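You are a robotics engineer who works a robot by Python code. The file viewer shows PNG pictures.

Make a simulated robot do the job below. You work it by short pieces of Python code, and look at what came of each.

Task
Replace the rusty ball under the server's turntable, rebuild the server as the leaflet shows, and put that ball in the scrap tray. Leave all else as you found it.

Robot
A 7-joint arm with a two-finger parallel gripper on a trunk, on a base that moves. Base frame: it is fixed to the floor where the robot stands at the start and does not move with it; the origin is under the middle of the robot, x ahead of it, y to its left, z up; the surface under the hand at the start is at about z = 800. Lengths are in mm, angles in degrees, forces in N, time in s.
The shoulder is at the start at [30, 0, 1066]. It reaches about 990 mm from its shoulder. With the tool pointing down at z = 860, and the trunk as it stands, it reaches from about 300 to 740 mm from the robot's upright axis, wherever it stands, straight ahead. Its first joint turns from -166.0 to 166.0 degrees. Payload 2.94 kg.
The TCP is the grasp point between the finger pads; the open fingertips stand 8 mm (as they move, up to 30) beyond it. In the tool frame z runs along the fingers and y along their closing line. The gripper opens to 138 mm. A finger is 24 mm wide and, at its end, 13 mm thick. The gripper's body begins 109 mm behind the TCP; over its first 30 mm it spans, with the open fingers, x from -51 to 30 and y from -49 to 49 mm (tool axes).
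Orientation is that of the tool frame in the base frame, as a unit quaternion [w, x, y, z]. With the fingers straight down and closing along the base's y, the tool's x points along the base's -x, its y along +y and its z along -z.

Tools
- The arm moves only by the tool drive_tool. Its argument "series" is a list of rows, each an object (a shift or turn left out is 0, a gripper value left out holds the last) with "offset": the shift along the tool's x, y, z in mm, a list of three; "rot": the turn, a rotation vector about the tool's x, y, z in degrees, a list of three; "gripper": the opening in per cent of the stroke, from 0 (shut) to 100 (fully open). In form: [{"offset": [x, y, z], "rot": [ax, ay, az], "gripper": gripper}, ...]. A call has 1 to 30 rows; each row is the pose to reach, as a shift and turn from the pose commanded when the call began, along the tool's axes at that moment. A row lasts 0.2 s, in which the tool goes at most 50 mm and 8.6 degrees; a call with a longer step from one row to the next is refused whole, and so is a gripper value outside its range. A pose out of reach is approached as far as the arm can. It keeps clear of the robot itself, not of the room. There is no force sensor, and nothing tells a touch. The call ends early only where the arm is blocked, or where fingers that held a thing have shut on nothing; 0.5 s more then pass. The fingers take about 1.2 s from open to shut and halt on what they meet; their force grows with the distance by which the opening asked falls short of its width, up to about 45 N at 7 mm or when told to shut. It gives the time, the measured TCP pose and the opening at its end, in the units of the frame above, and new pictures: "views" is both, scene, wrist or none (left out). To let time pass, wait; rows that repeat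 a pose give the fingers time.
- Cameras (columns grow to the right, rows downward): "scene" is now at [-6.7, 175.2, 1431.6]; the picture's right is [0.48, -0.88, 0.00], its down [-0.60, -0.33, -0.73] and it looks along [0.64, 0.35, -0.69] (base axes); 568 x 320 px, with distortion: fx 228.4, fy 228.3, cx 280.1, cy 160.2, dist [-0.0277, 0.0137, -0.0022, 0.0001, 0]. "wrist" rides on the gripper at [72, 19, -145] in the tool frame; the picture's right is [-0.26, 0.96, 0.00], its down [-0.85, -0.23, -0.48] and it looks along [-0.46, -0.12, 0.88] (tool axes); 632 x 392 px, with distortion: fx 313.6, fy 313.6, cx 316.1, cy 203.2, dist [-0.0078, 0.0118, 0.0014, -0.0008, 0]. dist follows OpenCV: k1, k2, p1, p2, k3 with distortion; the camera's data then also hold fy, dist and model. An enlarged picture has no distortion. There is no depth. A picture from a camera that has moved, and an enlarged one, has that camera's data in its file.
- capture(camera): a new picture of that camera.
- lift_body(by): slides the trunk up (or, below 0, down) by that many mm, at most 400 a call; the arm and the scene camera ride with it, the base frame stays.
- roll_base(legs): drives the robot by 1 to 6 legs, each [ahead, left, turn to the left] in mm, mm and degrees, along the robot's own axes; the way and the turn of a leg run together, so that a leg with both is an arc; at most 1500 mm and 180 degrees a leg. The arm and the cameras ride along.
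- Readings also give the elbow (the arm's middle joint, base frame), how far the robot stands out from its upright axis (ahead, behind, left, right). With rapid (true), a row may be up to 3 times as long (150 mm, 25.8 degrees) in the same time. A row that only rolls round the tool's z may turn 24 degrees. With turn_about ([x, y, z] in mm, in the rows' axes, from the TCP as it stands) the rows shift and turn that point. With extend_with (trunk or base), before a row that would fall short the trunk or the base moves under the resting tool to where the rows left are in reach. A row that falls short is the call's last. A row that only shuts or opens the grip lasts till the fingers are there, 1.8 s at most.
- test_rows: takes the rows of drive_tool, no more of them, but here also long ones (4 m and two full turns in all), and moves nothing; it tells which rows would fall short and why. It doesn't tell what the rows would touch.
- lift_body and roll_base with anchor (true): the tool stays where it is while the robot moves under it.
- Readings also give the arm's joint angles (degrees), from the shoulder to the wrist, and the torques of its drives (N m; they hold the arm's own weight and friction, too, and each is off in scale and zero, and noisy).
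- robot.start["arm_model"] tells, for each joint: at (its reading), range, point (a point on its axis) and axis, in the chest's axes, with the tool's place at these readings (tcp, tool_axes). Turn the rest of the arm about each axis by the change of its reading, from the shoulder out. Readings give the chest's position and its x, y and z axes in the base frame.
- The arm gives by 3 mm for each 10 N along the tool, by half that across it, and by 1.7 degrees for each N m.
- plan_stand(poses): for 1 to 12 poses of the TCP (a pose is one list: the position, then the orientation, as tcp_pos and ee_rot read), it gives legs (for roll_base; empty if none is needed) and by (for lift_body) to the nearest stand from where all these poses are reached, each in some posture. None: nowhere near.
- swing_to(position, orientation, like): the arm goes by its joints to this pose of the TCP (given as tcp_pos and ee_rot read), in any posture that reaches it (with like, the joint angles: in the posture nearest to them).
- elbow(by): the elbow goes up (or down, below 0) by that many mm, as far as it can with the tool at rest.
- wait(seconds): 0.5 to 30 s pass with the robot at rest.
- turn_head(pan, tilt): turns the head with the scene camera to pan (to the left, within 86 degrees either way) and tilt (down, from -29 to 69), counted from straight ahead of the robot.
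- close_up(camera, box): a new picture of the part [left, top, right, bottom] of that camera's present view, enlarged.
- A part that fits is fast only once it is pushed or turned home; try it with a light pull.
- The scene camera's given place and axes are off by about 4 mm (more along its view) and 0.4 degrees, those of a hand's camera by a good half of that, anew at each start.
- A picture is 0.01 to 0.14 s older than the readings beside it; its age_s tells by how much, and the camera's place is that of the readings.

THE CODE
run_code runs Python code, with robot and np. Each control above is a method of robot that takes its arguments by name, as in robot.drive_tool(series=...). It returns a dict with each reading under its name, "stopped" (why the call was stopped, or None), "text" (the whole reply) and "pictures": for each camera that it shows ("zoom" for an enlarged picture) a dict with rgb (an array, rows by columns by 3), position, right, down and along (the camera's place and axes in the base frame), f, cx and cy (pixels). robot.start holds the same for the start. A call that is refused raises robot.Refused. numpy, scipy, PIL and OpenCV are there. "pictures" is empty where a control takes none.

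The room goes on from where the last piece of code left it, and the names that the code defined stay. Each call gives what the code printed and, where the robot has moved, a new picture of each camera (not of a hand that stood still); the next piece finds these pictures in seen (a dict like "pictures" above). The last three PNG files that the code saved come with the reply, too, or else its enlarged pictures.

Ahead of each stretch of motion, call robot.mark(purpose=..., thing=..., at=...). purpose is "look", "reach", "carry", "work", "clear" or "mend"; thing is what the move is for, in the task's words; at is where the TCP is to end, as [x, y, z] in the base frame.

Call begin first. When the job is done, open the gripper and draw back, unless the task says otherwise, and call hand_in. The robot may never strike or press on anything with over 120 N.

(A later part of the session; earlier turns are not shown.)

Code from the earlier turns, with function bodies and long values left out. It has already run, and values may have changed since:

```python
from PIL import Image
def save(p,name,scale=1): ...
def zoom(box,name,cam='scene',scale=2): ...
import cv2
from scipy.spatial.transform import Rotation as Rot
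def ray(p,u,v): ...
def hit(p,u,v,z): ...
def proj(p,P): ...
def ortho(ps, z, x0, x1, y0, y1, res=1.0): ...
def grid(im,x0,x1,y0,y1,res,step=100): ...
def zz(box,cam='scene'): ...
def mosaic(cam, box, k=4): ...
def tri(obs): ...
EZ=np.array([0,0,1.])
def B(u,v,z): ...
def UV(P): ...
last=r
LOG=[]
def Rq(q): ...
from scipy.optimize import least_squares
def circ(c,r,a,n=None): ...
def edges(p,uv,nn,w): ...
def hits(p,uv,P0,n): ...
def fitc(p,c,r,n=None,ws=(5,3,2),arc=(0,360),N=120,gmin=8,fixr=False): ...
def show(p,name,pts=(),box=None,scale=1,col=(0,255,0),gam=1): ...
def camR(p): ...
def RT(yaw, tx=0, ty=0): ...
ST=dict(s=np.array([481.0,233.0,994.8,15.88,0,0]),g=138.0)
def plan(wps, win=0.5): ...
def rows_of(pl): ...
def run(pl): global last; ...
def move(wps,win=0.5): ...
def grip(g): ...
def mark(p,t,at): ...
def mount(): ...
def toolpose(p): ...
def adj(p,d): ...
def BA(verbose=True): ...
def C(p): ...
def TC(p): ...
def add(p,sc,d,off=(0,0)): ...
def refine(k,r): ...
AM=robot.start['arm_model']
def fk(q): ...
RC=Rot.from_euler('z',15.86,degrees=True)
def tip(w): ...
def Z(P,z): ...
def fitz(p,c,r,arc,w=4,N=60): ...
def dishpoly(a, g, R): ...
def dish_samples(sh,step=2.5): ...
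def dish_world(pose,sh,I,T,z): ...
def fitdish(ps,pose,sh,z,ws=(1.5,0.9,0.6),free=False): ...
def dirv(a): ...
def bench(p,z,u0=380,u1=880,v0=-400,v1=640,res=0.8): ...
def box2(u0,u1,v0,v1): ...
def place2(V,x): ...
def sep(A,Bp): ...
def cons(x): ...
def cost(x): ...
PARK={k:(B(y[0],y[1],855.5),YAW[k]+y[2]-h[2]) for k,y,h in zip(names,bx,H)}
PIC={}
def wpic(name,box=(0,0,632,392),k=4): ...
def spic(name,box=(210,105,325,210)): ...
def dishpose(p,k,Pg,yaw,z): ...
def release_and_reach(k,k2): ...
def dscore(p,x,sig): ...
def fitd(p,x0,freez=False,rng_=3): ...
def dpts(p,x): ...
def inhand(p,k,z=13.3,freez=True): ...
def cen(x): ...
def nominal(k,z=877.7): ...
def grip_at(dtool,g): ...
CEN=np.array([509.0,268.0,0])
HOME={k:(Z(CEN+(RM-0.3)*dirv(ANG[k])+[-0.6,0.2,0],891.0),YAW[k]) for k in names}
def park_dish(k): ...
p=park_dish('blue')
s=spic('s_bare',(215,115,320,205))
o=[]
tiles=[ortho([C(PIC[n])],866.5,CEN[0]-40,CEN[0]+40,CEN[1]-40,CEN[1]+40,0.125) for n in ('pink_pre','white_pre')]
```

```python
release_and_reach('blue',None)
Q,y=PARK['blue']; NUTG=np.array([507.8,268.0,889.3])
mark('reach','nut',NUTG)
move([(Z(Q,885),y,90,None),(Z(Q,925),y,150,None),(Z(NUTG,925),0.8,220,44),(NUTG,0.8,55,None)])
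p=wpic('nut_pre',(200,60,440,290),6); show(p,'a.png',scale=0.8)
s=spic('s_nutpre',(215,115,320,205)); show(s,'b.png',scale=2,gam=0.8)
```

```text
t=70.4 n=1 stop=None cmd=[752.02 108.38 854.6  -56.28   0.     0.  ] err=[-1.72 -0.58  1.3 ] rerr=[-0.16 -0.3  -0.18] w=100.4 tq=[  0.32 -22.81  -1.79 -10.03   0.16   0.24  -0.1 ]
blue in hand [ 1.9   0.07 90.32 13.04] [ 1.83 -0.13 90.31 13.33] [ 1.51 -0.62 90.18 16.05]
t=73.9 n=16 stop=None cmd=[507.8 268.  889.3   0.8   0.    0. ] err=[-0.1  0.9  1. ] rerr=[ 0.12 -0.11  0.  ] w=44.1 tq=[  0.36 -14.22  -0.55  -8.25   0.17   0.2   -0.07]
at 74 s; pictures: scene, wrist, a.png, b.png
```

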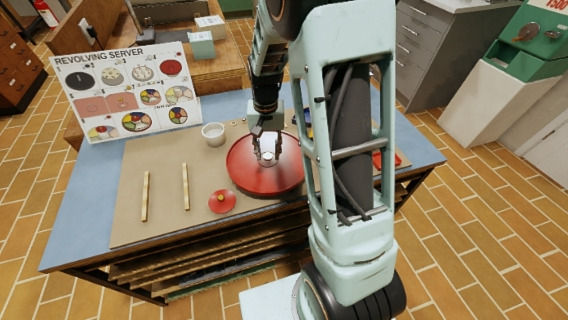

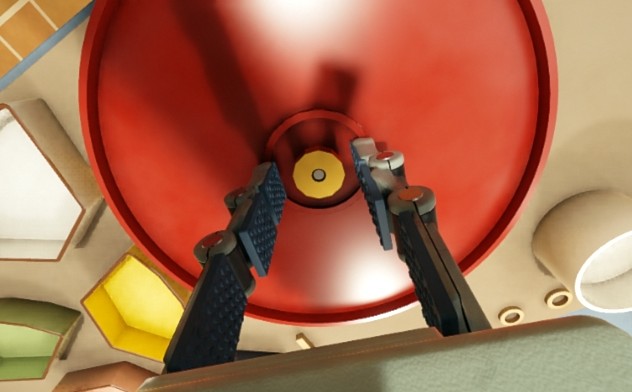

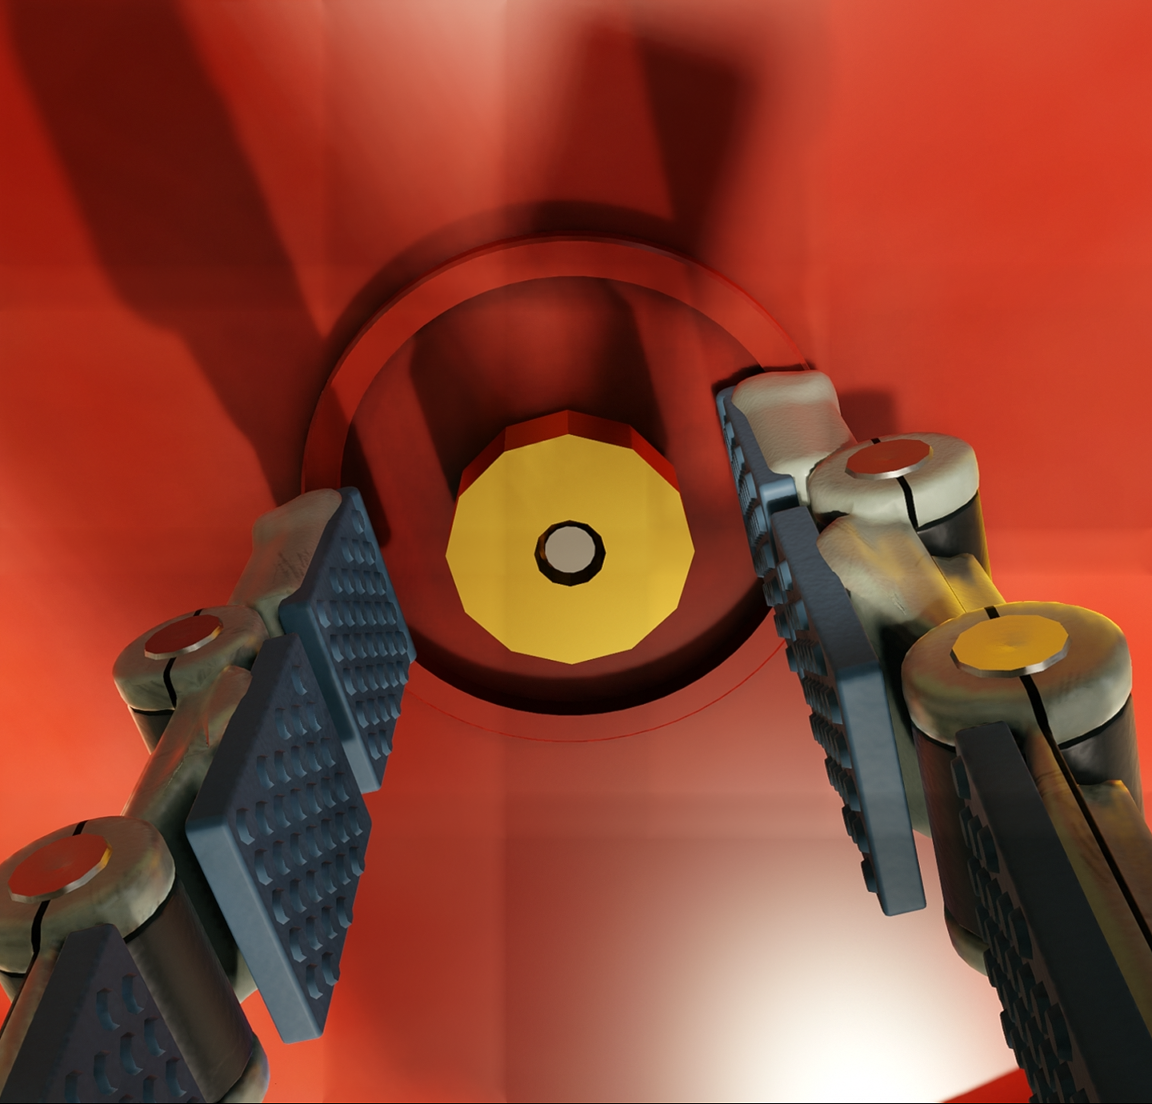

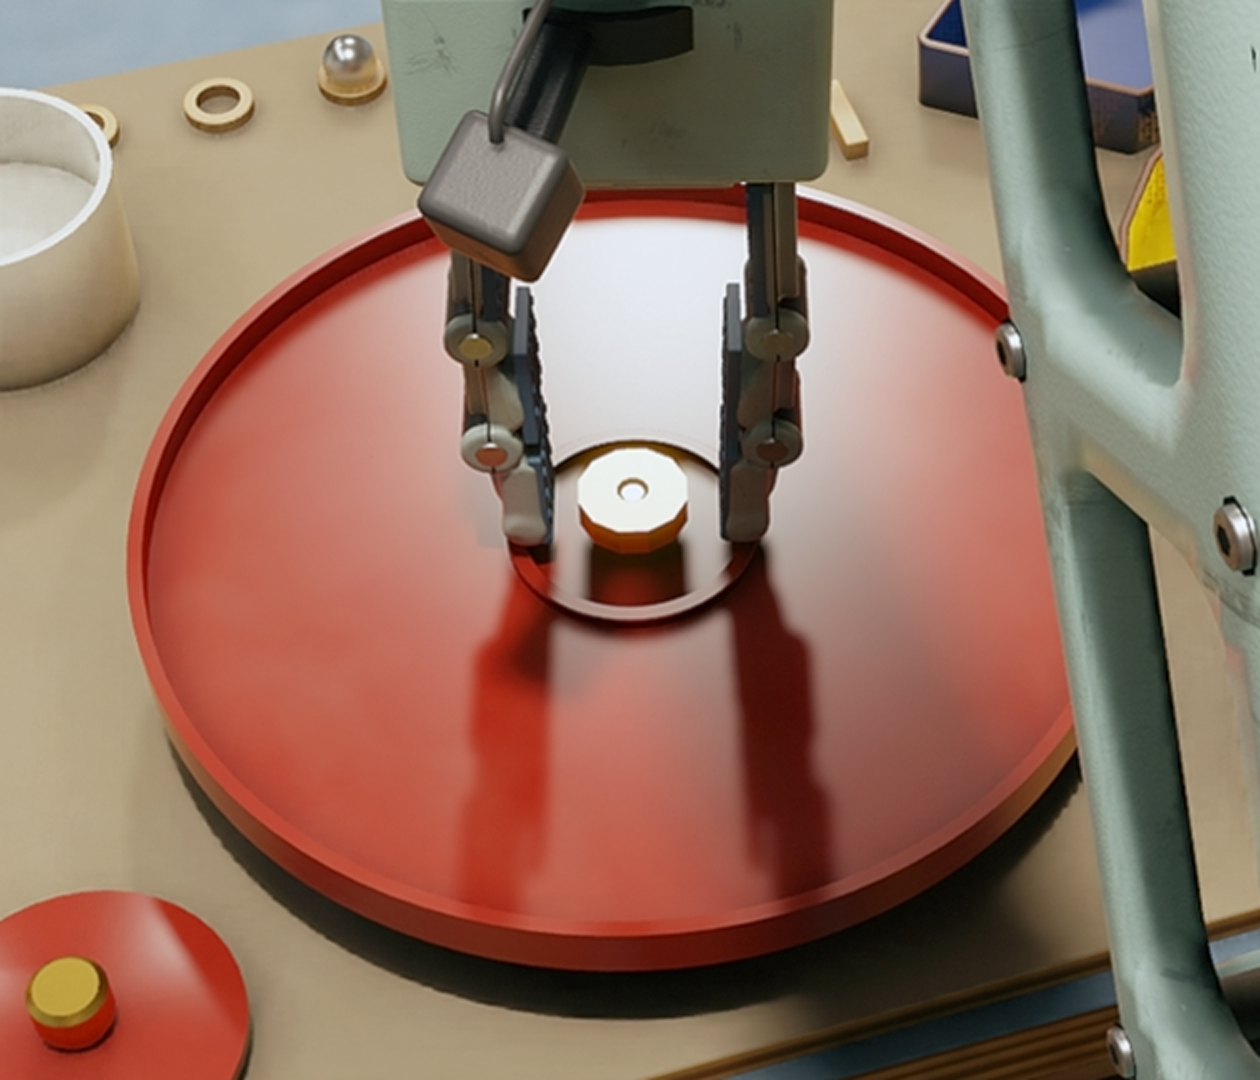

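```python
def fitm(p,model,x0,ws=(6,3,2),gmin=6,prior=None):
    # model(x)->(points, tangents); fits x to picture edges
    x=np.array(x0,float); h,ww=p['rgb'].shape[:2]
    for w in ws:
        P,D=model(x); uv=proj(p,P); t=proj(p,P+D*0.05)-uv; nn=np.stack([t[:,1],-t[:,0]],1); nn/=np.linalg.norm(nn,axis=1)[:,None]
        q,g=edges(p,uv,nn,w); m=(g>gmin)&(uv[:,0]>12)&(uv[:,0]<ww-12)&(uv[:,1]>12)&(uv[:,1]<h-12)
        f=lambda y:np.r_[((proj(p,model(y)[0])-q)*nn).sum(1)[m],((y-x0)/prior if prior is not None else [])]
        s=least_squares(f,x,loss='cauchy',f_scale=0.7); x=s.x
    return x,float(np.median(np.abs(s.fun)))
def cpts(c,r,a0=0,a1=360,N=90):
    a=np.radians(np.linspace(a0,a1,N,endpoint=False)); return circ(c,r,a),np.c_[-np.sin(a),np.cos(a),0*a]
def cat(*L): return np.concatenate([l[0] for l in L]),np.concatenate([l[1] for l in L])
def nutm(x,ap=14.62):
    P=[];D=[]
    for i in range(12):
        n=dirv(x[3]+30*i); t=dirv(x[3]+30*i+90)
        for s_ in np.linspace(-2.8,2.8,6): P.append(x[:3]+ap*n+s_*t); D.append(t)
    return np.array(P),np.array(D)
q=TC(PIC['nut_pre']); x0=np.r_[hit(q,570/.8,553/.8,23),0]
x,e=fitm(q,nutm,x0); print('nut',x,e)
xr,e=fitm(q,lambda y:cat(cpts([x[0],x[1],y[0]],y[1],-45,55),cpts([x[0],x[1],y[0]],y[1],140,235)),[x[2]+10,30],ws=(12,5,2)); print('ring in',xr,e)
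xo,e=fitm(q,lambda y:cat(cpts([x[0],x[1],xr[0]],y[0],-45,55),cpts([x[0],x[1],xr[0]],y[0],145,230)),[34],ws=(8,4,2)); print('ring out',xo,e)
xb,e=fitm(q,lambda y:cpts([x[0],x[1],y[0]],xr[1],160,225),[xr[0]+4.5],ws=(8,4,2)); print('ring foot',xb,e)
show(PIC['nut_pre'],'a.png',[proj(q,nutm(x)[0]),proj(q,cpts([x[0],x[1],xr[0]],xr[1])[0]),proj(q,cpts([x[0],x[1],xr[0]],xo[0])[0]),proj(q,cpts([x[0],x[1],xb[0]],xr[1])[0])],box=(300,230,1130,980),scale=1.5,gam=0.6)
pf=wpic('nut_pre_full'); q=TC(pf)
xt,e=fitm(q,lambda y:cpts([y[0],y[1],y[2]],135,N=200),[x[0],x[1],x[2]+6],ws=(12,5,2)); print('rim',xt,e)
```

```text
nut [-0.11  0.79 23.83 -1.04] 0.22283201130013963
ring in [37.26 30.18] 0.7314427761071232
ring out [34.5] 1.309921245652834
ring foot [41.37] 0.29208917952785385
rim [ 0.33  0.74 29.77] 0.33574242212584127
at 74 s; pictures: a.png
```

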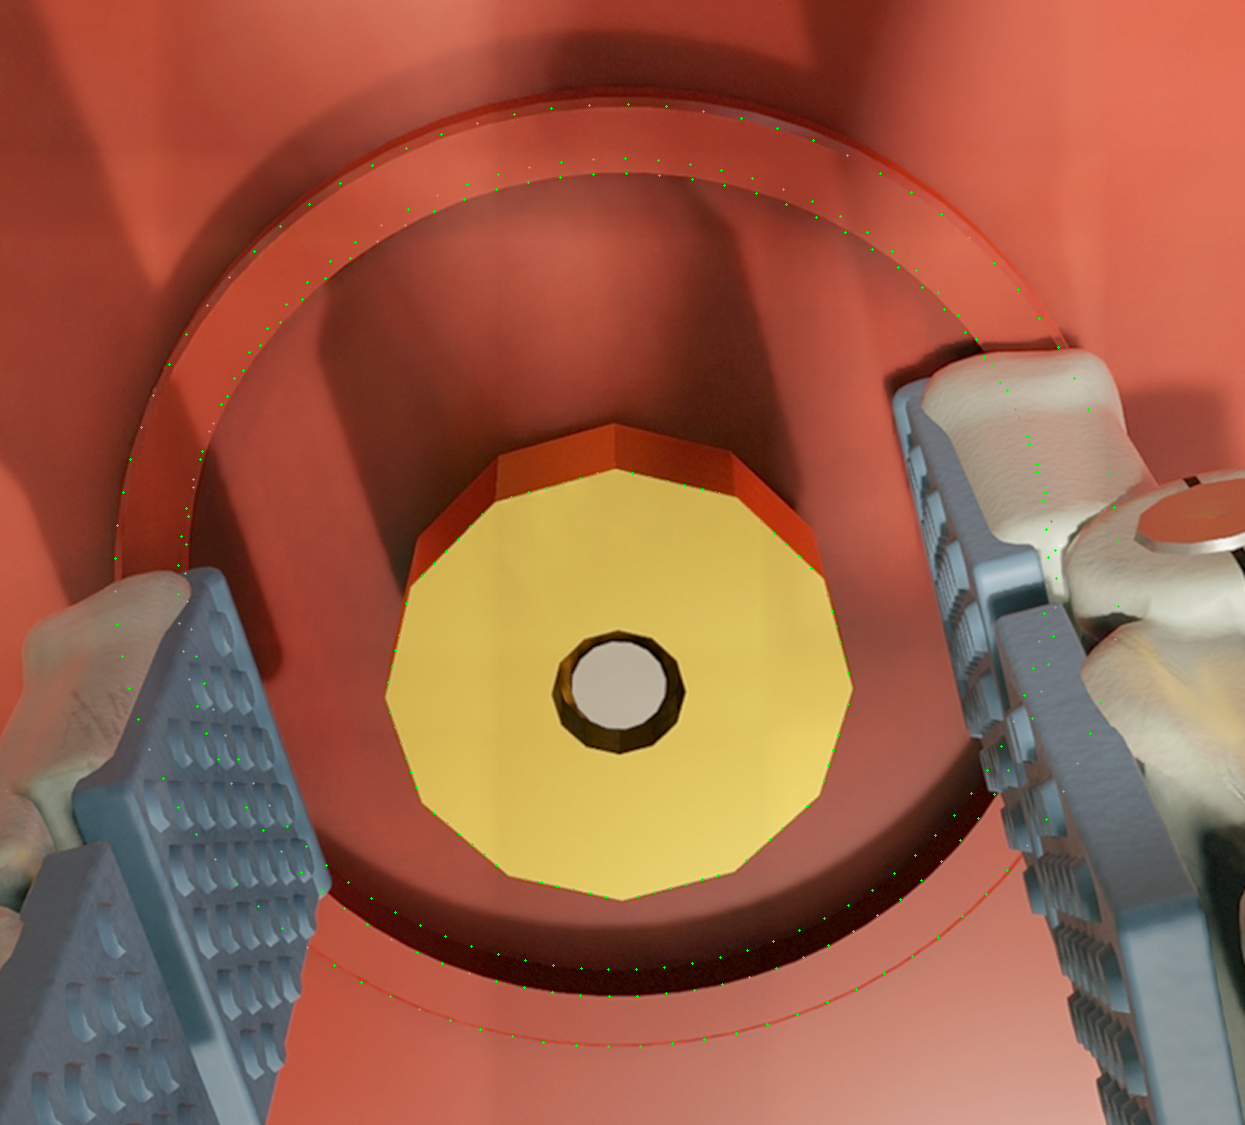

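```python
NUTG=np.array([507.8,268.6,884.8]); mark('reach','nut',NUTG)
move([(NUTG,1.7,30,None)],0.3); grip(20)
def nutfit(p,x0=(0,0,19.5,0),ap=14.62): return fitm(TC(p),lambda x:nutm(x,ap),x0,ws=(16,8,3,2))
NB=(240,100,400,250)
p=wpic('nut_grip',(200,60,440,290),6); print(nutfit(p)); s0=spic('s_nutgrip',(215,115,320,205))
mark('work','nut',NUTG+[0,0,3.5])
move([(NUTG+[0,0,3.5],None,10,None)],0.3)
p=wpic('nut_pull',(200,60,440,290),6); print(nutfit(p)); s1=spic('s_nutpull',(215,115,320,205))
Image.fromarray(np.hstack([PIC[n]['rgb'][230:980,330:1100] for n in ('nut_grip','nut_pull')])).save('a.png')
def shift(a,b,box):
    l,t,r_,bb=box; A=cv2.cvtColor(a['rgb'],cv2.COLOR_RGB2GRAY).astype(np.float32); Bm=cv2.cvtColor(b['rgb'],cv2.COLOR_RGB2GRAY).astype(np.float32)
    T=A[t:bb,l:r_]; m=25; res=cv2.matchTemplate(Bm[max(t-m,0):bb+m,max(l-m,0):r_+m],T,cv2.TM_CCOEFF_NORMED); j,i=np.unravel_index(res.argmax(),res.shape)
    W=np.array([[1,0,max(l-m,0)+i],[0,1,max(t-m,0)+j]],np.float32)
    try: _,W=cv2.findTransformECC(T,Bm,W,cv2.MOTION_TRANSLATION,(3,100,1e-5),None,3)
    except cv2.error: pass
    return W[:,2]-[l,t]
print('rim',shift(s0,s1,(150,430,480,500)),'nut',shift(s0,s1,(290,220,345,280)))
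```

```text
t=74.7 n=3 stop=None cmd=[507.8 268.6 884.8   1.7   0.    0. ] err=[ 1.7 -0.2  0.8] rerr=[-0.34 -0.12 -0.1 ] w=44.1 tq=[ -0.26 -14.01  -0.92  -8.86   0.07   0.36  -0.01]
t=75.9 n=1 stop=None cmd=[507.8 268.6 884.8   1.7   0.    0. ] err=[0.9 0.4 0.8] rerr=[ 0.23  0.   -0.32] w=28.8 tq=[  1.05 -14.3   -1.54  -7.87  -0.3    0.5   -0.19]
(array([ 0.77, -0.15, 19.85, -0.34]), 0.24629024450696124)
t=76.8 n=4 stop=None cmd=[507.8 268.6 888.3   1.7   0.    0. ] err=[ 0.9  0.4 -2.7] rerr=[ 0.23  0.   -0.44] w=28.8 tq=[  0.04 -17.64  -0.82  -8.93  -0.05   1.38  -0.22]
(array([ 0.76, -0.15, 19.84, -0.4 ]), 0.2211113622078985)
rim [0.   0.28] nut [0.03 0.05]
at 77 s; pictures: scene, wrist, a.png
```

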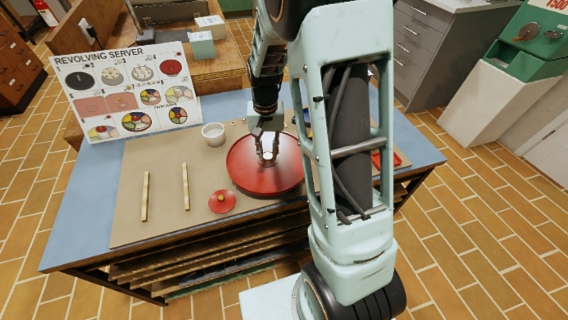

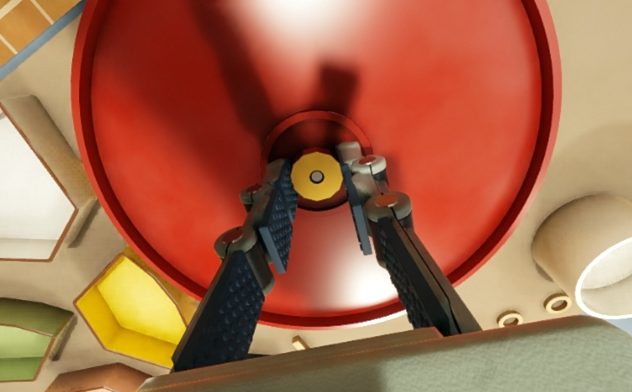

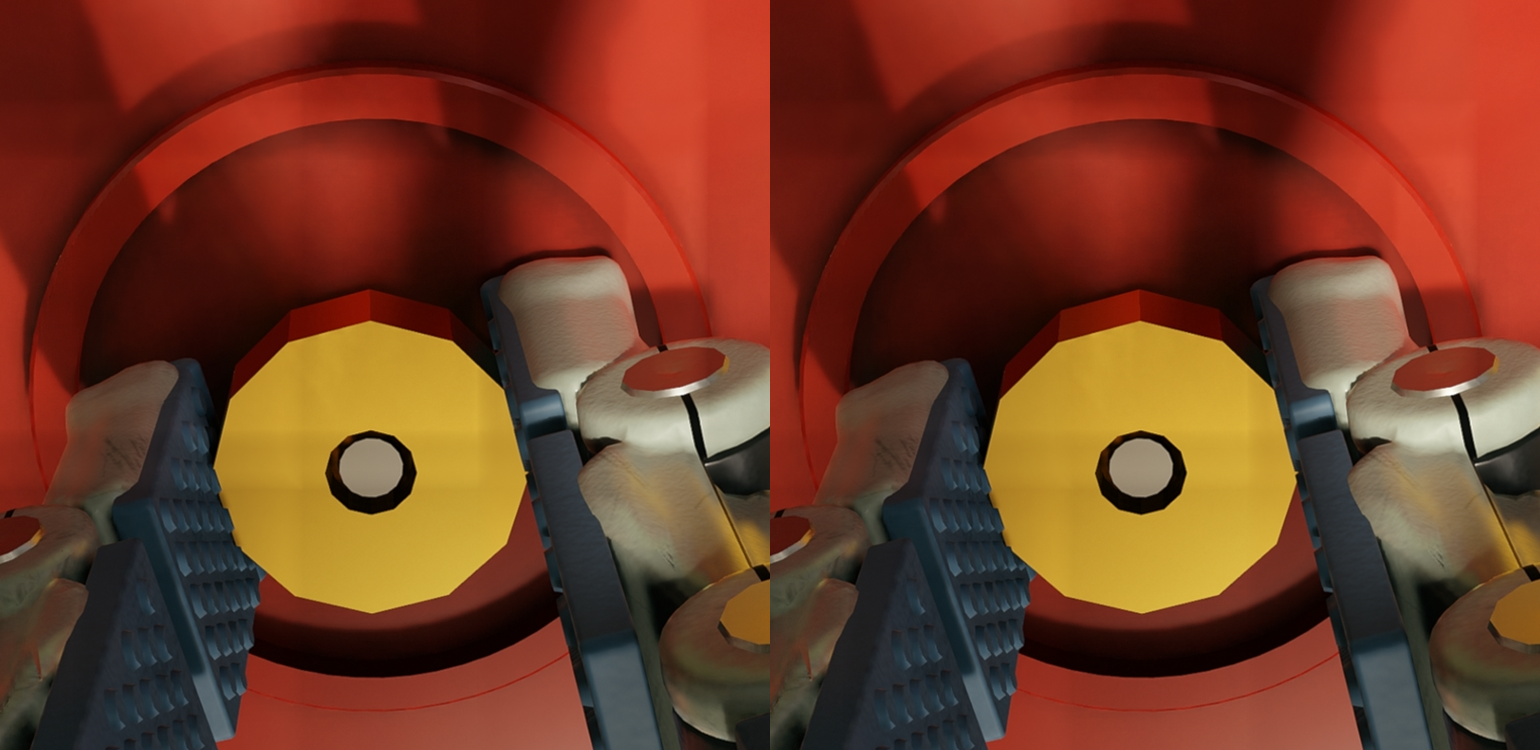

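```python
NOFF=np.array([0.76,-0.15,0]); NAX=NUTG+RT(1.7).apply(NOFF)
def at_nut(yaw,z): return Z(NAX-RT(yaw).apply(NOFF),z)
def nutstate(n):
    p=PIC[n]; q=TC(p); x,e=nutfit(p,(0.7,-0.1,19.8,0))
    xs,e2=fitm(q,lambda y:cpts([x[0],y[0],y[1]],y[2],N=60),[x[1],x[2]+1.5,3.1],ws=(10,5,2))
    xr,e3=fitm(q,lambda y:cat(cpts(y,30.1,-45,55),cpts(y,30.1,140,235)),[x[0],x[1],x[2]+13.4],ws=(12,5,2))
    print(n,'nut',x,'spindle y,z,r',xs,'ring',xr,round(e3,2)); return x,xs,xr
nutstate('nut_pull')
mark('work','nut',at_nut(61.7,886.8))
move([(at_nut(61.7,886.8),61.7,10,None)],0.4)
p=wpic('nut_t1',(200,60,440,290),6); nutstate('nut_t1'); s1=spic('s_nutt1',(215,115,320,205)); print('rim',shift(s0,s1,(150,430,480,500)))
Image.fromarray(np.hstack([PIC[n]['rgb'][230:980,330:1100] for n in ('nut_pull','nut_t1')])).save('a.png'); print(last['text'])
```

```text
nut_pull nut [ 0.76 -0.15 19.83 -0.46] spindle y,z,r [-0.14 21.    3.05] ring [ 0.93  0.17 32.73] 0.25
t=79.1 n=10 stop=None cmd=[507.27 269.17 886.8   61.7    0.     0.  ] err=[ 0.83 -1.57 -0.7 ] rerr=[ 0.27 -0.24 -0.11] w=28.1 tq=[  0.01 -14.68   0.54  -6.29   0.24   2.04  -0.14]
nut_t1 nut [-0.09 -0.21 19.99 -6.38] spindle y,z,r [-0.21 21.37  3.04] ring [-0.35  0.18 33.16] 0.23
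rim [-0.77  0.42]
t: 79.1
tcp_pos: [508.1, 267.6, 886.1]
ee_rot: [0.003, -0.512, 0.859, 0.001]
grip_width: 28.1
joint angles: [4.4, 22.4, 6.2, 113.7, -3.1, 43.8, -42.2]
joint torques: [0.01, -14.68, 0.54, -6.29, 0.24, 2.04, -0.14]
elbow: [254.4, 178.6, 1383.9]
joints allow a turn about the tool's z of: [270.0, -180.0]
trunk travel left (down, up): [-286.0, 167.0]
robot x, y, heading: [58.1, 132.8, 16.2]
stands out: [522.0, 283.0, 283.0, 283.0]
chest position: [60.8, 132.1, 1065.5]
chest axes: [[0.9619, 0.2733, -0.0007], [-0.2733, 0.9619, 0.0001], [0.0007, 0.0001, 1.0]]
head pan, tilt: [-17.0, 50.1]
at 79 s; pictures: scene, wrist, a.png
```

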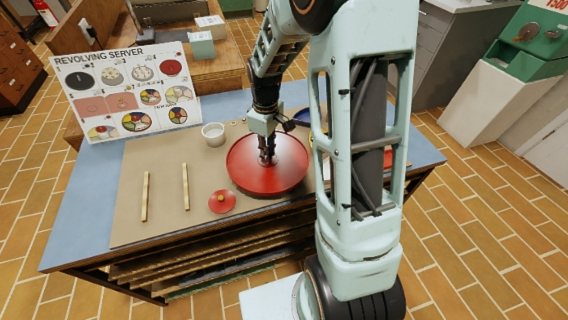

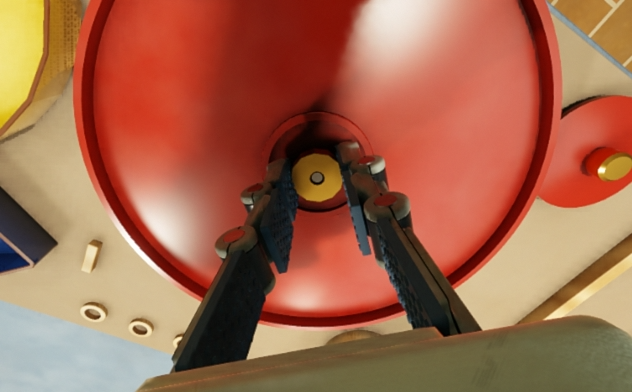

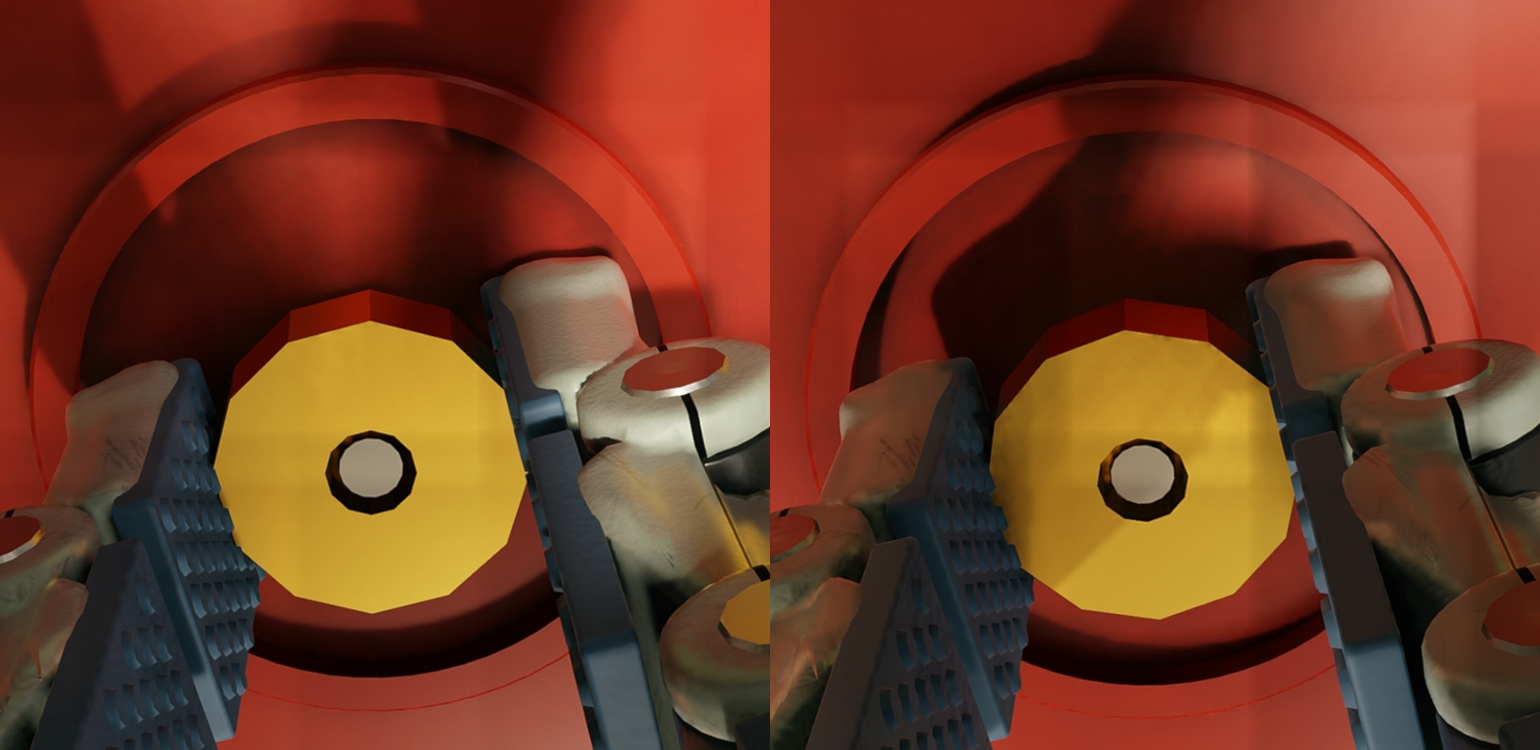

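```python
def kin(q):
    R=Rot.identity(); t=np.zeros(3); pts=[]; axs=[]; Rs=[]
    for i in range(7):
        a=np.array(AM['axis'][i]); a=a/np.linalg.norm(a); p=np.array(AM['point'][i]); pts.append(R.apply(p)+t); axs.append(R.apply(a))
        Ri=Rot.from_rotvec(a*np.radians(q[i]-AM['at'][i])); t=t+R.apply(p-Ri.apply(p)); R=R*Ri; Rs.append(R)
    return R.apply(AM['tcp'])+t,np.array(pts),np.array(axs),Rs
def greg(q):
    tcp,pts,axs,Rs=kin(q); A=np.zeros((7,21+7))
    for j in range(7):
        for i in range(j,7): A[j,3*i:3*i+3]=[axs[j]@np.cross(Rs[i].apply(e),EZ) for e in np.eye(3)]
        A[j,21+j]=1
    return A
free=[l for l in LOG if (l['w']>99 or 38<l['w']<48)]
A=np.vstack([greg(l['q']) for l in free]); b=np.concatenate([l['tq'] for l in free]); SIG=np.array([.3,.5,.25,.35,.07,.1,.05]); Wt=np.tile(1/SIG,len(free))
GP=np.linalg.solve((A*Wt[:,None]).T@(A*Wt[:,None])+0.01*np.eye(28),(A*Wt[:,None]).T@(b*Wt)); print(len(free),(A@GP-b).reshape(-1,7).std(0))
def wrench(l,depth=26):
    tcp,pts,axs,Rs=kin(l['q']); c=tcp-depth*EZ; d=l['tq']-greg(l['q'])@GP
    J=np.c_[np.cross(axs,(c-pts)/1000),axs]/SIG[:,None]; pr=np.diag([1/50]*3+[1/.25,1/.25,1/2.])
    w=np.linalg.solve(J.T@J+pr**2,J.T@(d/SIG)); return np.r_[RC.apply(w[:3]),RC.apply(w[3:])]
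for l in LOG[-6:]: print(wrench(l),l['chest'],l['q'])
print(np.array([l['chest'] for l in LOG])[::3].T)
```

```text
18 [0.22 0.25 0.12 0.25 0.04 0.08 0.04]
[-0.04 -0.18 -0.24  0.07  0.02  0.02] [  60.2  131.9 1065.6] [ 10.3  59.2 -18.8  54.2  17.1  68.7  45.8]
[-0.07 -0.16 -0.14  0.04 -0.03 -0.01] [  60.2  132.  1065.6] [ -6.6  22.1  -6.9 113.5   4.   44.5  12.6]
[ 0.17  0.11  0.85 -0.24  0.1  -0.06] [  60.3  132.1 1065.5] [ -6.9  22.7  -6.8 113.3   3.4  44.1  12.4]
[-0.46 -2.43  0.59  0.09  0.    0.11] [  60.2  132.2 1065.5] [ -6.5  22.6  -6.6 113.4   4.   44.   11.9]
[-3.66 -1.45  9.8  -0.02 -0.    0.14] [  60.8  132.2 1065.4] [ -6.6  22.5  -6.7 113.5   3.9  44.   12.1]
[-5.9  -1.15  4.16 -0.05 -0.    0.07] [  60.8  132.1 1065.5] [  4.4  22.4   6.2 113.7  -3.1  43.8 -42.2]
[[  62.2   62.2   62.3   61.4   61.2   61.2   61.3   59.7   59.7   60.2   60.3   60.3   60.8]
 [ 133.9  134.   134.   133.1  132.9  132.9  132.9  132.2  132.3  131.9  131.9  132.1  132.1]
 [1065.9 1065.9 1065.9 1066.1 1066.1 1066.1 1066.1 1067.2 1067.2 1065.6 1065.5 1065.5 1065.5]]
at 79 s; pictures: none, as the robot has not moved
```

```python
def rollplan(P,yaw,step=22.0):
    s0_=ST['s'].copy(); s1_=np.r_[P,yaw,0,0]; A=abs(yaw-s0_[3]); n=2
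    while True:
        w=np.minimum(1,np.minimum(np.arange(n)+1,n-np.arange(n))*0.5); 
        if (A*w/w.sum()).max()<=step: break
        n+=1
    return [(s0_+(s1_-s0_)*f,ST['g']) for f in np.cumsum(w)/w.sum()]
for yw in (185,196,-150,-165):
    print(yw,robot.test_rows(series=rows_of(rollplan([508.2,269.0,887.2],yw)))['text'])
mark('work','nut',[508.2,269.0,887.2])
try: run(rollplan([508.2,269.0,887.2],190))
except robot.Refused as e: print('refused',e)
else:
    print(wrench(LOG[-1]),LOG[-1]['q']); p=wpic('nut_t2',(200,60,440,290),6); show(p,'a.png',box=(330,230,1100,980))
```

```text
185 every row is in reach
196 every row is in reach
-150 every row is in reach
-165 every row is in reach
t=81.0 n=7 stop=None cmd=[508.2 269.  887.2 190.    0.    0. ] err=[ 1.3 -0.8 -1.4] rerr=[ 0.25 -0.21  0.1 ] w=28.1 tq=[  0.14 -14.37   0.71  -5.92   0.2    2.32  -0.09]
[-6.14 -2.71  3.74 -0.19  0.01  0.02] [  25.9   25.6   32.3  113.4  -18.7   45.7 -157.2]
at 81 s; pictures: scene, wrist, a.png
```

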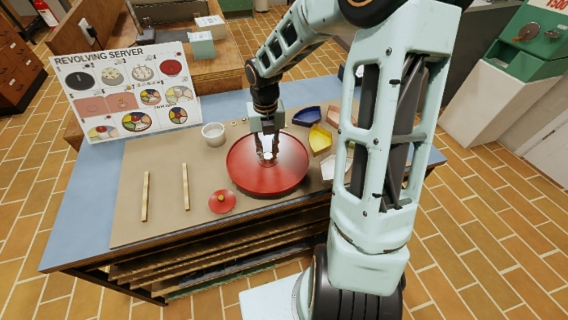

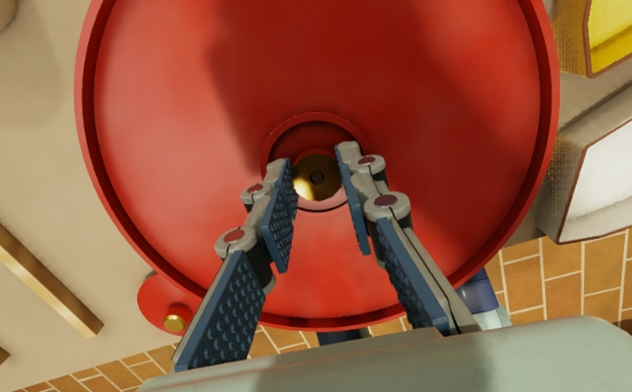

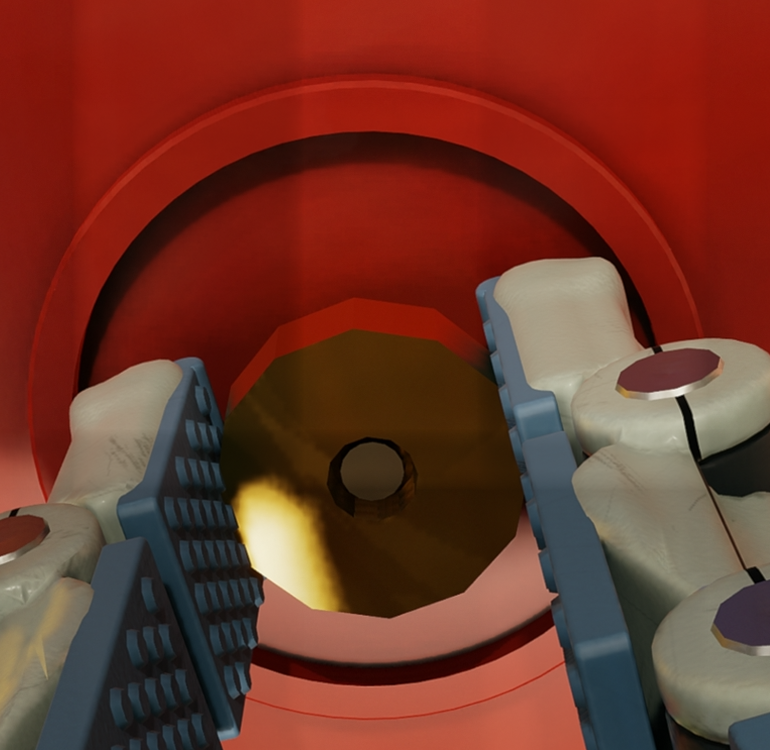

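```python
def nutfit(p,x0=(0,0,19.5,0),ap=14.62):
    q=TC(p); return min([fitm(q,lambda x:nutm(x,ap),np.r_[x0[:3],a],ws=(20,10,4,2),gmin=3) for a in (-10,0,10)],key=lambda t:t[1])
x,xs,xr=nutstate('nut_t2'); print(LOG[-1]['chest'])
mark('work','nut',[508.2,269.0,886.2])
grip(41); print(wrench(LOG[-1]))
p=wpic('nut_r2',(200,60,440,290),6); nutstate('nut_r2')
run(rollplan([508.2,268.8,886.0],190-x[3]-360)); print(LOG[-1]['q'],LOG[-1]['chest'])
p=wpic('nut_b2',(200,60,440,290),6); nutstate('nut_b2'); show(p,'a.png',box=(330,230,1100,980))
```

```text
nut_t2 nut [ 0.06 -0.21 19.91 -6.5 ] spindle y,z,r [-0.22 21.79  3.03] ring [-0.2  -0.57 33.13] 0.23
[  60.7  132.1 1065.8]
t=81.5 n=1 stop=None cmd=[508.2 269.  887.2 190.    0.    0. ] err=[ 0.1 -1.5 -0.8] rerr=[0.22 0.13 0.1 ] w=40.6 tq=[  0.36 -12.88   1.41  -8.82   0.21   0.36  -0.1 ]
[ 0.5   0.13 -0.2   0.03  0.29  0.02]
nut_r2 nut [ 2.4  -1.19 21.34 23.32] spindle y,z,r [-1.19 23.29  3.04] ring [ 2.27 -1.53 34.59] 0.23
t=85.5 n=18 stop=None cmd=[ 508.2  268.8  886.  -163.5    0.     0. ] err=[-0.7  0.   0.9] rerr=[ 0.02 -0.11 -0.28] w=40.6 tq=[ -0.13 -12.31  -2.91  -8.45   0.14   0.3   -0.13]
[-38.2  29.5 -45.7 113.5  28.2  48.5 156.7] [  60.1  131.9 1065.7]
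nut_b2 nut [ 2.53  0.11 19.95 -0.63] spindle y,z,r [ 0.13 21.88  3.04] ring [ 2.42 -0.28 33.15] 0.23
at 85 s; pictures: scene, wrist, a.png
```

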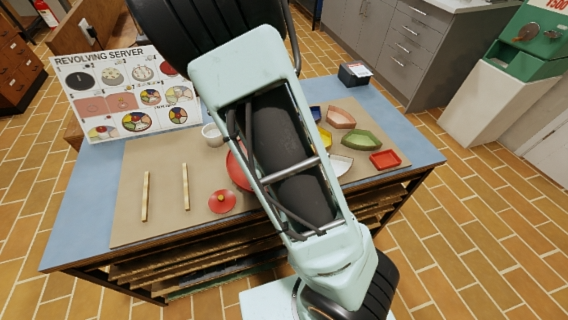

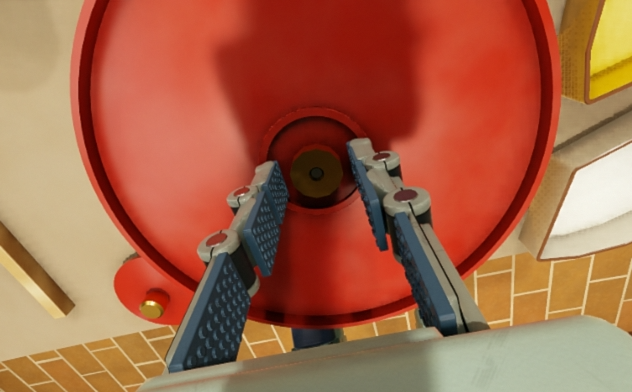

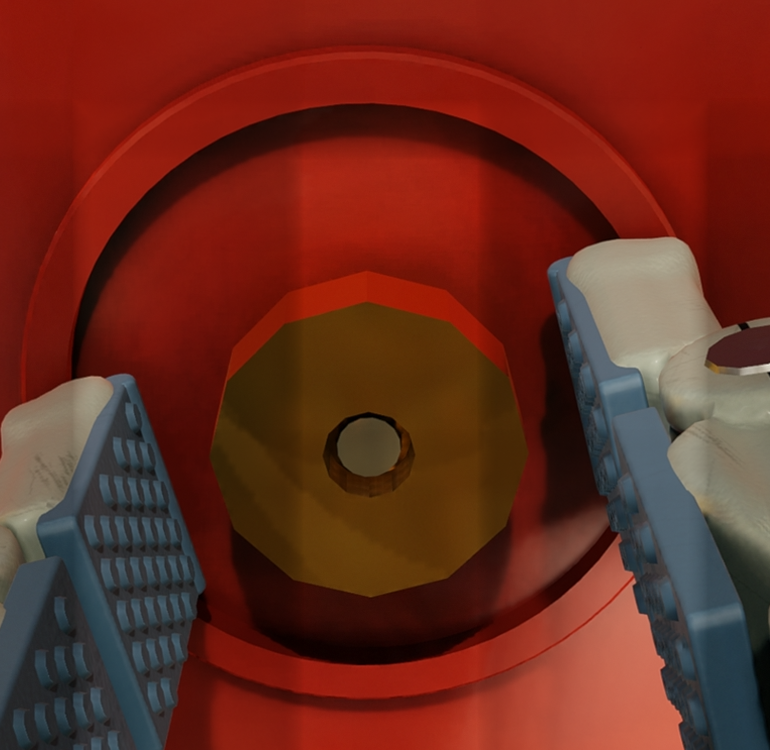

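```python
NXY=np.array([509.4,269.0,0])
def nutstate(n,z0=19.8):
    p=PIC[n]; q=TC(p); x,e=nutfit(p,(0.9,-0.1,z0,0)); x[3]=(x[3]+15)%30-15
    c=[fitm(q,lambda y:cat(cpts(y,30.1,-45,55),cpts(y,30.1,140,235)),[x[0],x[1],x[2]+d],ws=(10,5,2)) for d in (13,15,17,19,21,23)]
    xr,e3=min(c,key=lambda t:t[1])
    print(n,'nut',x,round(e,2),'ring',xr,round(e3,2),'nut top over ring',round(xr[2]-x[2],2)); return x,xr
def npic(n): p=wpic(n,(200,60,440,290),6); show(p,'a.png',box=(330,230,1100,980),gam=0.7); return nutstate(n)
mark('work','nut',Z(NXY,888))
s=np.r_[Z(NXY,886.0),-163,0,0]; run([(s,41),(s,21)]); print(wrench(LOG[-1]))
run(rollplan(Z(NXY,888.4),197)); print(wrench(LOG[-1]),LOG[-1]['q'])
x,xr=npic('nut_t3')
```

```text
t=86.7 n=2 stop=None cmd=[ 509.4  269.   886.  -163.     0.     0. ] err=[-0.1 -1.5 -0.5] rerr=[ 0.1   0.13 -0.2 ] w=27.7 tq=[  0.18 -13.15  -2.52  -8.13   0.13   0.14  -0.1 ]
[ 0.43  0.12 -1.16 -0.01  0.06  0.02]
t=90.7 n=18 stop=None cmd=[509.4 269.  888.4 197.    0.    0. ] err=[-0.4  1.  -1.3] rerr=[-0.02  0.11  0.25] w=27.7 tq=[  1.57 -14.82   0.89  -9.75  -0.36   0.5   -0.11]
[ 1.14 -2.28  3.55  0.03  0.19  0.03] [  28.    26.4   35.1  113.1  -20.4   46.8 -162.8]
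nut_t3 nut [ 0.86 -0.25 19.99 -8.14] 0.26 ring [ 0.77 -0.66 34.54] 0.23 nut top over ring 14.55
at 91 s; pictures: scene, wrist, a.png
```

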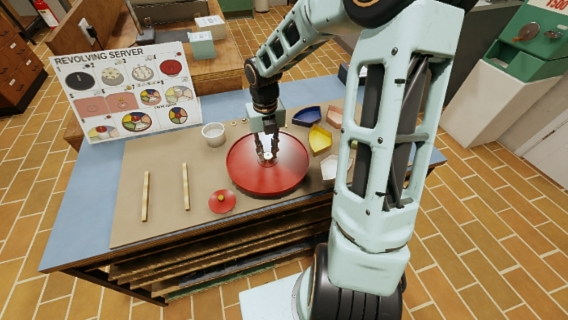

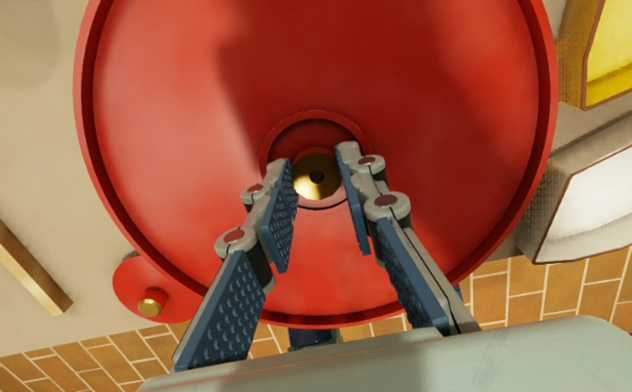

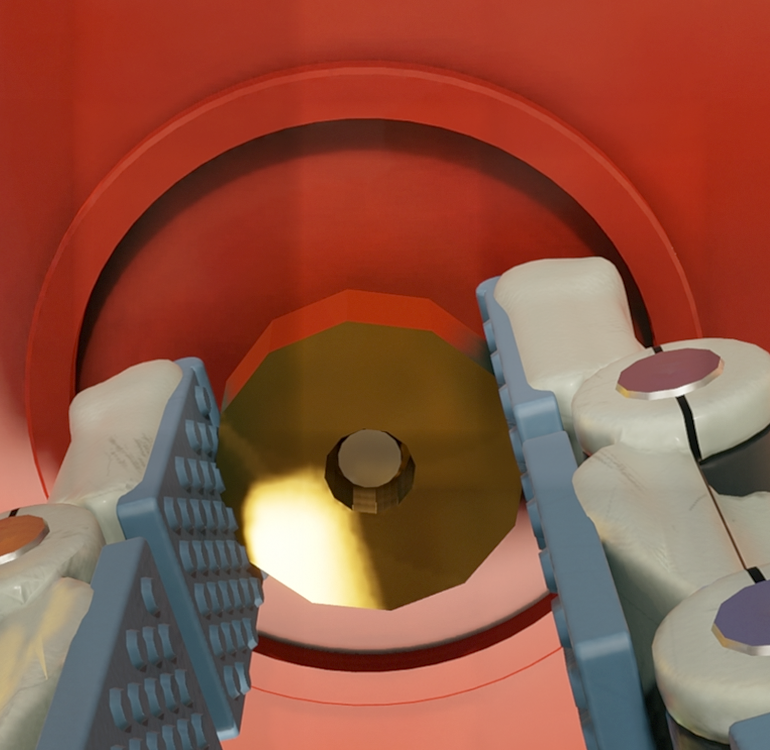

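```python
TURN=563; NH=14.55; K=3
def unscrew():
    global K,NH,TURN,x,xr
    K+=1; zg=886.0+(NH-13.2)+0.2
    y0=(ST['s'][3]-x[3]+170)%30-170   # flats line up, from -170 to -140
    if y0<-167: y0+=30
    mark('work','nut',Z(NXY,zg+2.5))
    grip(41); run(rollplan(Z(NXY,zg),y0)); grip(21); assert 26<last['grip_width']<31
    run(rollplan(Z(NXY,zg+2.5),197)); w=wrench(LOG[-1]); print(w)
    x,xr=npic('nut_t%d'%K); TURN+=197-y0-x[3]; d=xr[2]-x[2]-NH; NH=xr[2]-x[2]; print('turned',TURN,'rise',d)
    return w[2],d
unscrew()
```

```text
t=91.2 n=1 stop=None cmd=[509.4 269.  888.4 197.    0.    0. ] err=[-0.7 -0.9  0. ] rerr=[ 0.11  0.02 -0.09] w=41.0 tq=[  0.66 -14.     1.57  -8.64   0.08   0.15  -0.1 ]
t=95.0 n=17 stop=None cmd=[ 509.4   269.    887.55 -154.86    0.      0.  ] err=[-1.   -0.3  -0.25] rerr=[ 0.02 -0.11 -0.18] w=41.0 tq=[ -0.06 -12.76  -2.57  -7.92   0.16   0.28  -0.09]
t=96.1 n=1 stop=None cmd=[ 509.4   269.    887.55 -154.86    0.      0.  ] err=[-0.9  -0.7  -0.35] rerr=[ 0.02 -0.11 -0.21] w=27.5 tq=[ -1.12 -13.34  -1.7   -8.65   0.52   0.33  -0.04]
t=99.9 n=17 stop=None cmd=[509.4  269.   890.05 197.     0.     0.  ] err=[ 0.6   0.7  -2.65] rerr=[ 0.02 -0.11  0.02] w=27.5 tq=[  0.47 -14.73   1.55 -10.1    0.01  -0.27  -0.12]
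[2.15 0.24 2.02 0.1  0.15 0.03]
nut_t4 nut [ 0.91 -0.22 19.83 -7.94] 0.28 ring [ 0.76 -0.64 35.61] 0.23 nut top over ring 15.79
turned 922.8014198535585 rise 1.2380830320014695
at 100 s; pictures: scene, wrist, a.png
```

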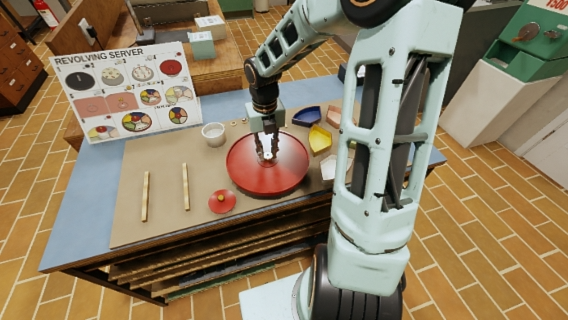

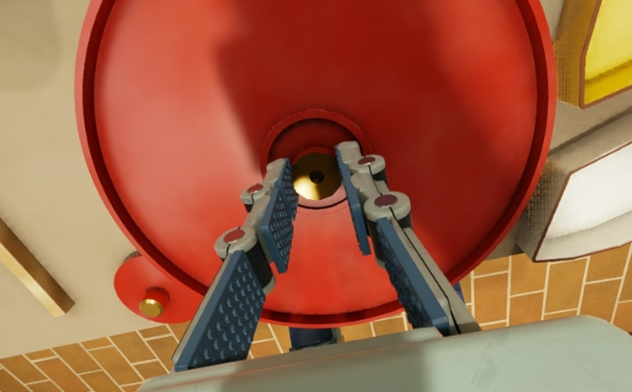

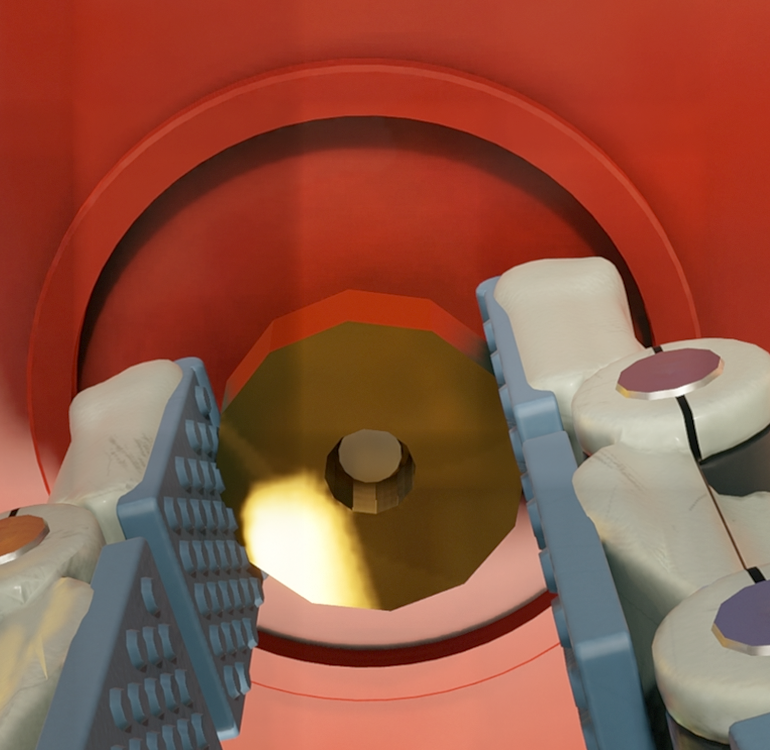

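```python
def unscrew():
    global K,NH,TURN,x,xr
    K+=1; zg=886.0+(NH-13.2)+0.2
    mark('work','nut',Z(NXY,zg+3.8))
    grip(41); run(rollplan(Z(NXY,zg),-163)); grip(20); assert 26<last['grip_width']<31
    run(rollplan(Z(NXY,zg+3.8),197)); w=wrench(LOG[-1]); print(w)
    x,xr=npic('nut_t%d'%K); TURN+=360; d=xr[2]-x[2]-NH; NH=xr[2]-x[2]; print('turned',TURN,'rise',d)
    return w[2],d
unscrew()
```

```text
t=100.4 n=1 stop=None cmd=[509.4  269.   890.05 197.     0.     0.  ] err=[ 0.2  -0.2  -0.85] rerr=[ 0.02 -0.11  0.14] w=40.7 tq=[  0.13 -13.69   1.08  -8.02   0.15   0.22   0.01]
t=104.4 n=18 stop=None cmd=[ 509.4   269.    888.79 -163.      0.      0.  ] err=[ 0.2  -0.5   0.01] rerr=[ 0.   0.  -0.2] w=40.7 tq=[  0.01 -12.57  -2.45  -8.3    0.07   0.25  -0.13]
t=105.6 n=1 stop=None cmd=[ 509.4   269.    888.79 -163.      0.      0.  ] err=[ 0.2  -0.3   0.01] rerr=[ 0.   0.  -0.2] w=27.6 tq=[  0.38 -12.75  -2.57  -8.06   0.07   0.24  -0.09]
t=109.6 n=18 stop=None cmd=[509.4  269.   892.59 197.     0.     0.  ] err=[ 1.1  -1.1  -3.39] rerr=[-0.11 -0.02  0.25] w=27.6 tq=[  1.64 -17.13   1.28 -11.97  -0.48   0.55  -0.12]
[ 1.66 -2.5  10.45 -0.03  0.29  0.04]
nut_t5 nut [ 0.65 -0.22 20.15 -7.94] 0.28 ring [ 0.51 -0.68 37.15] 0.2 nut top over ring 17.0
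turned 1282.8014198535584 rise 1.2155191684050415
at 110 s; pictures: scene, wrist, a.png
```

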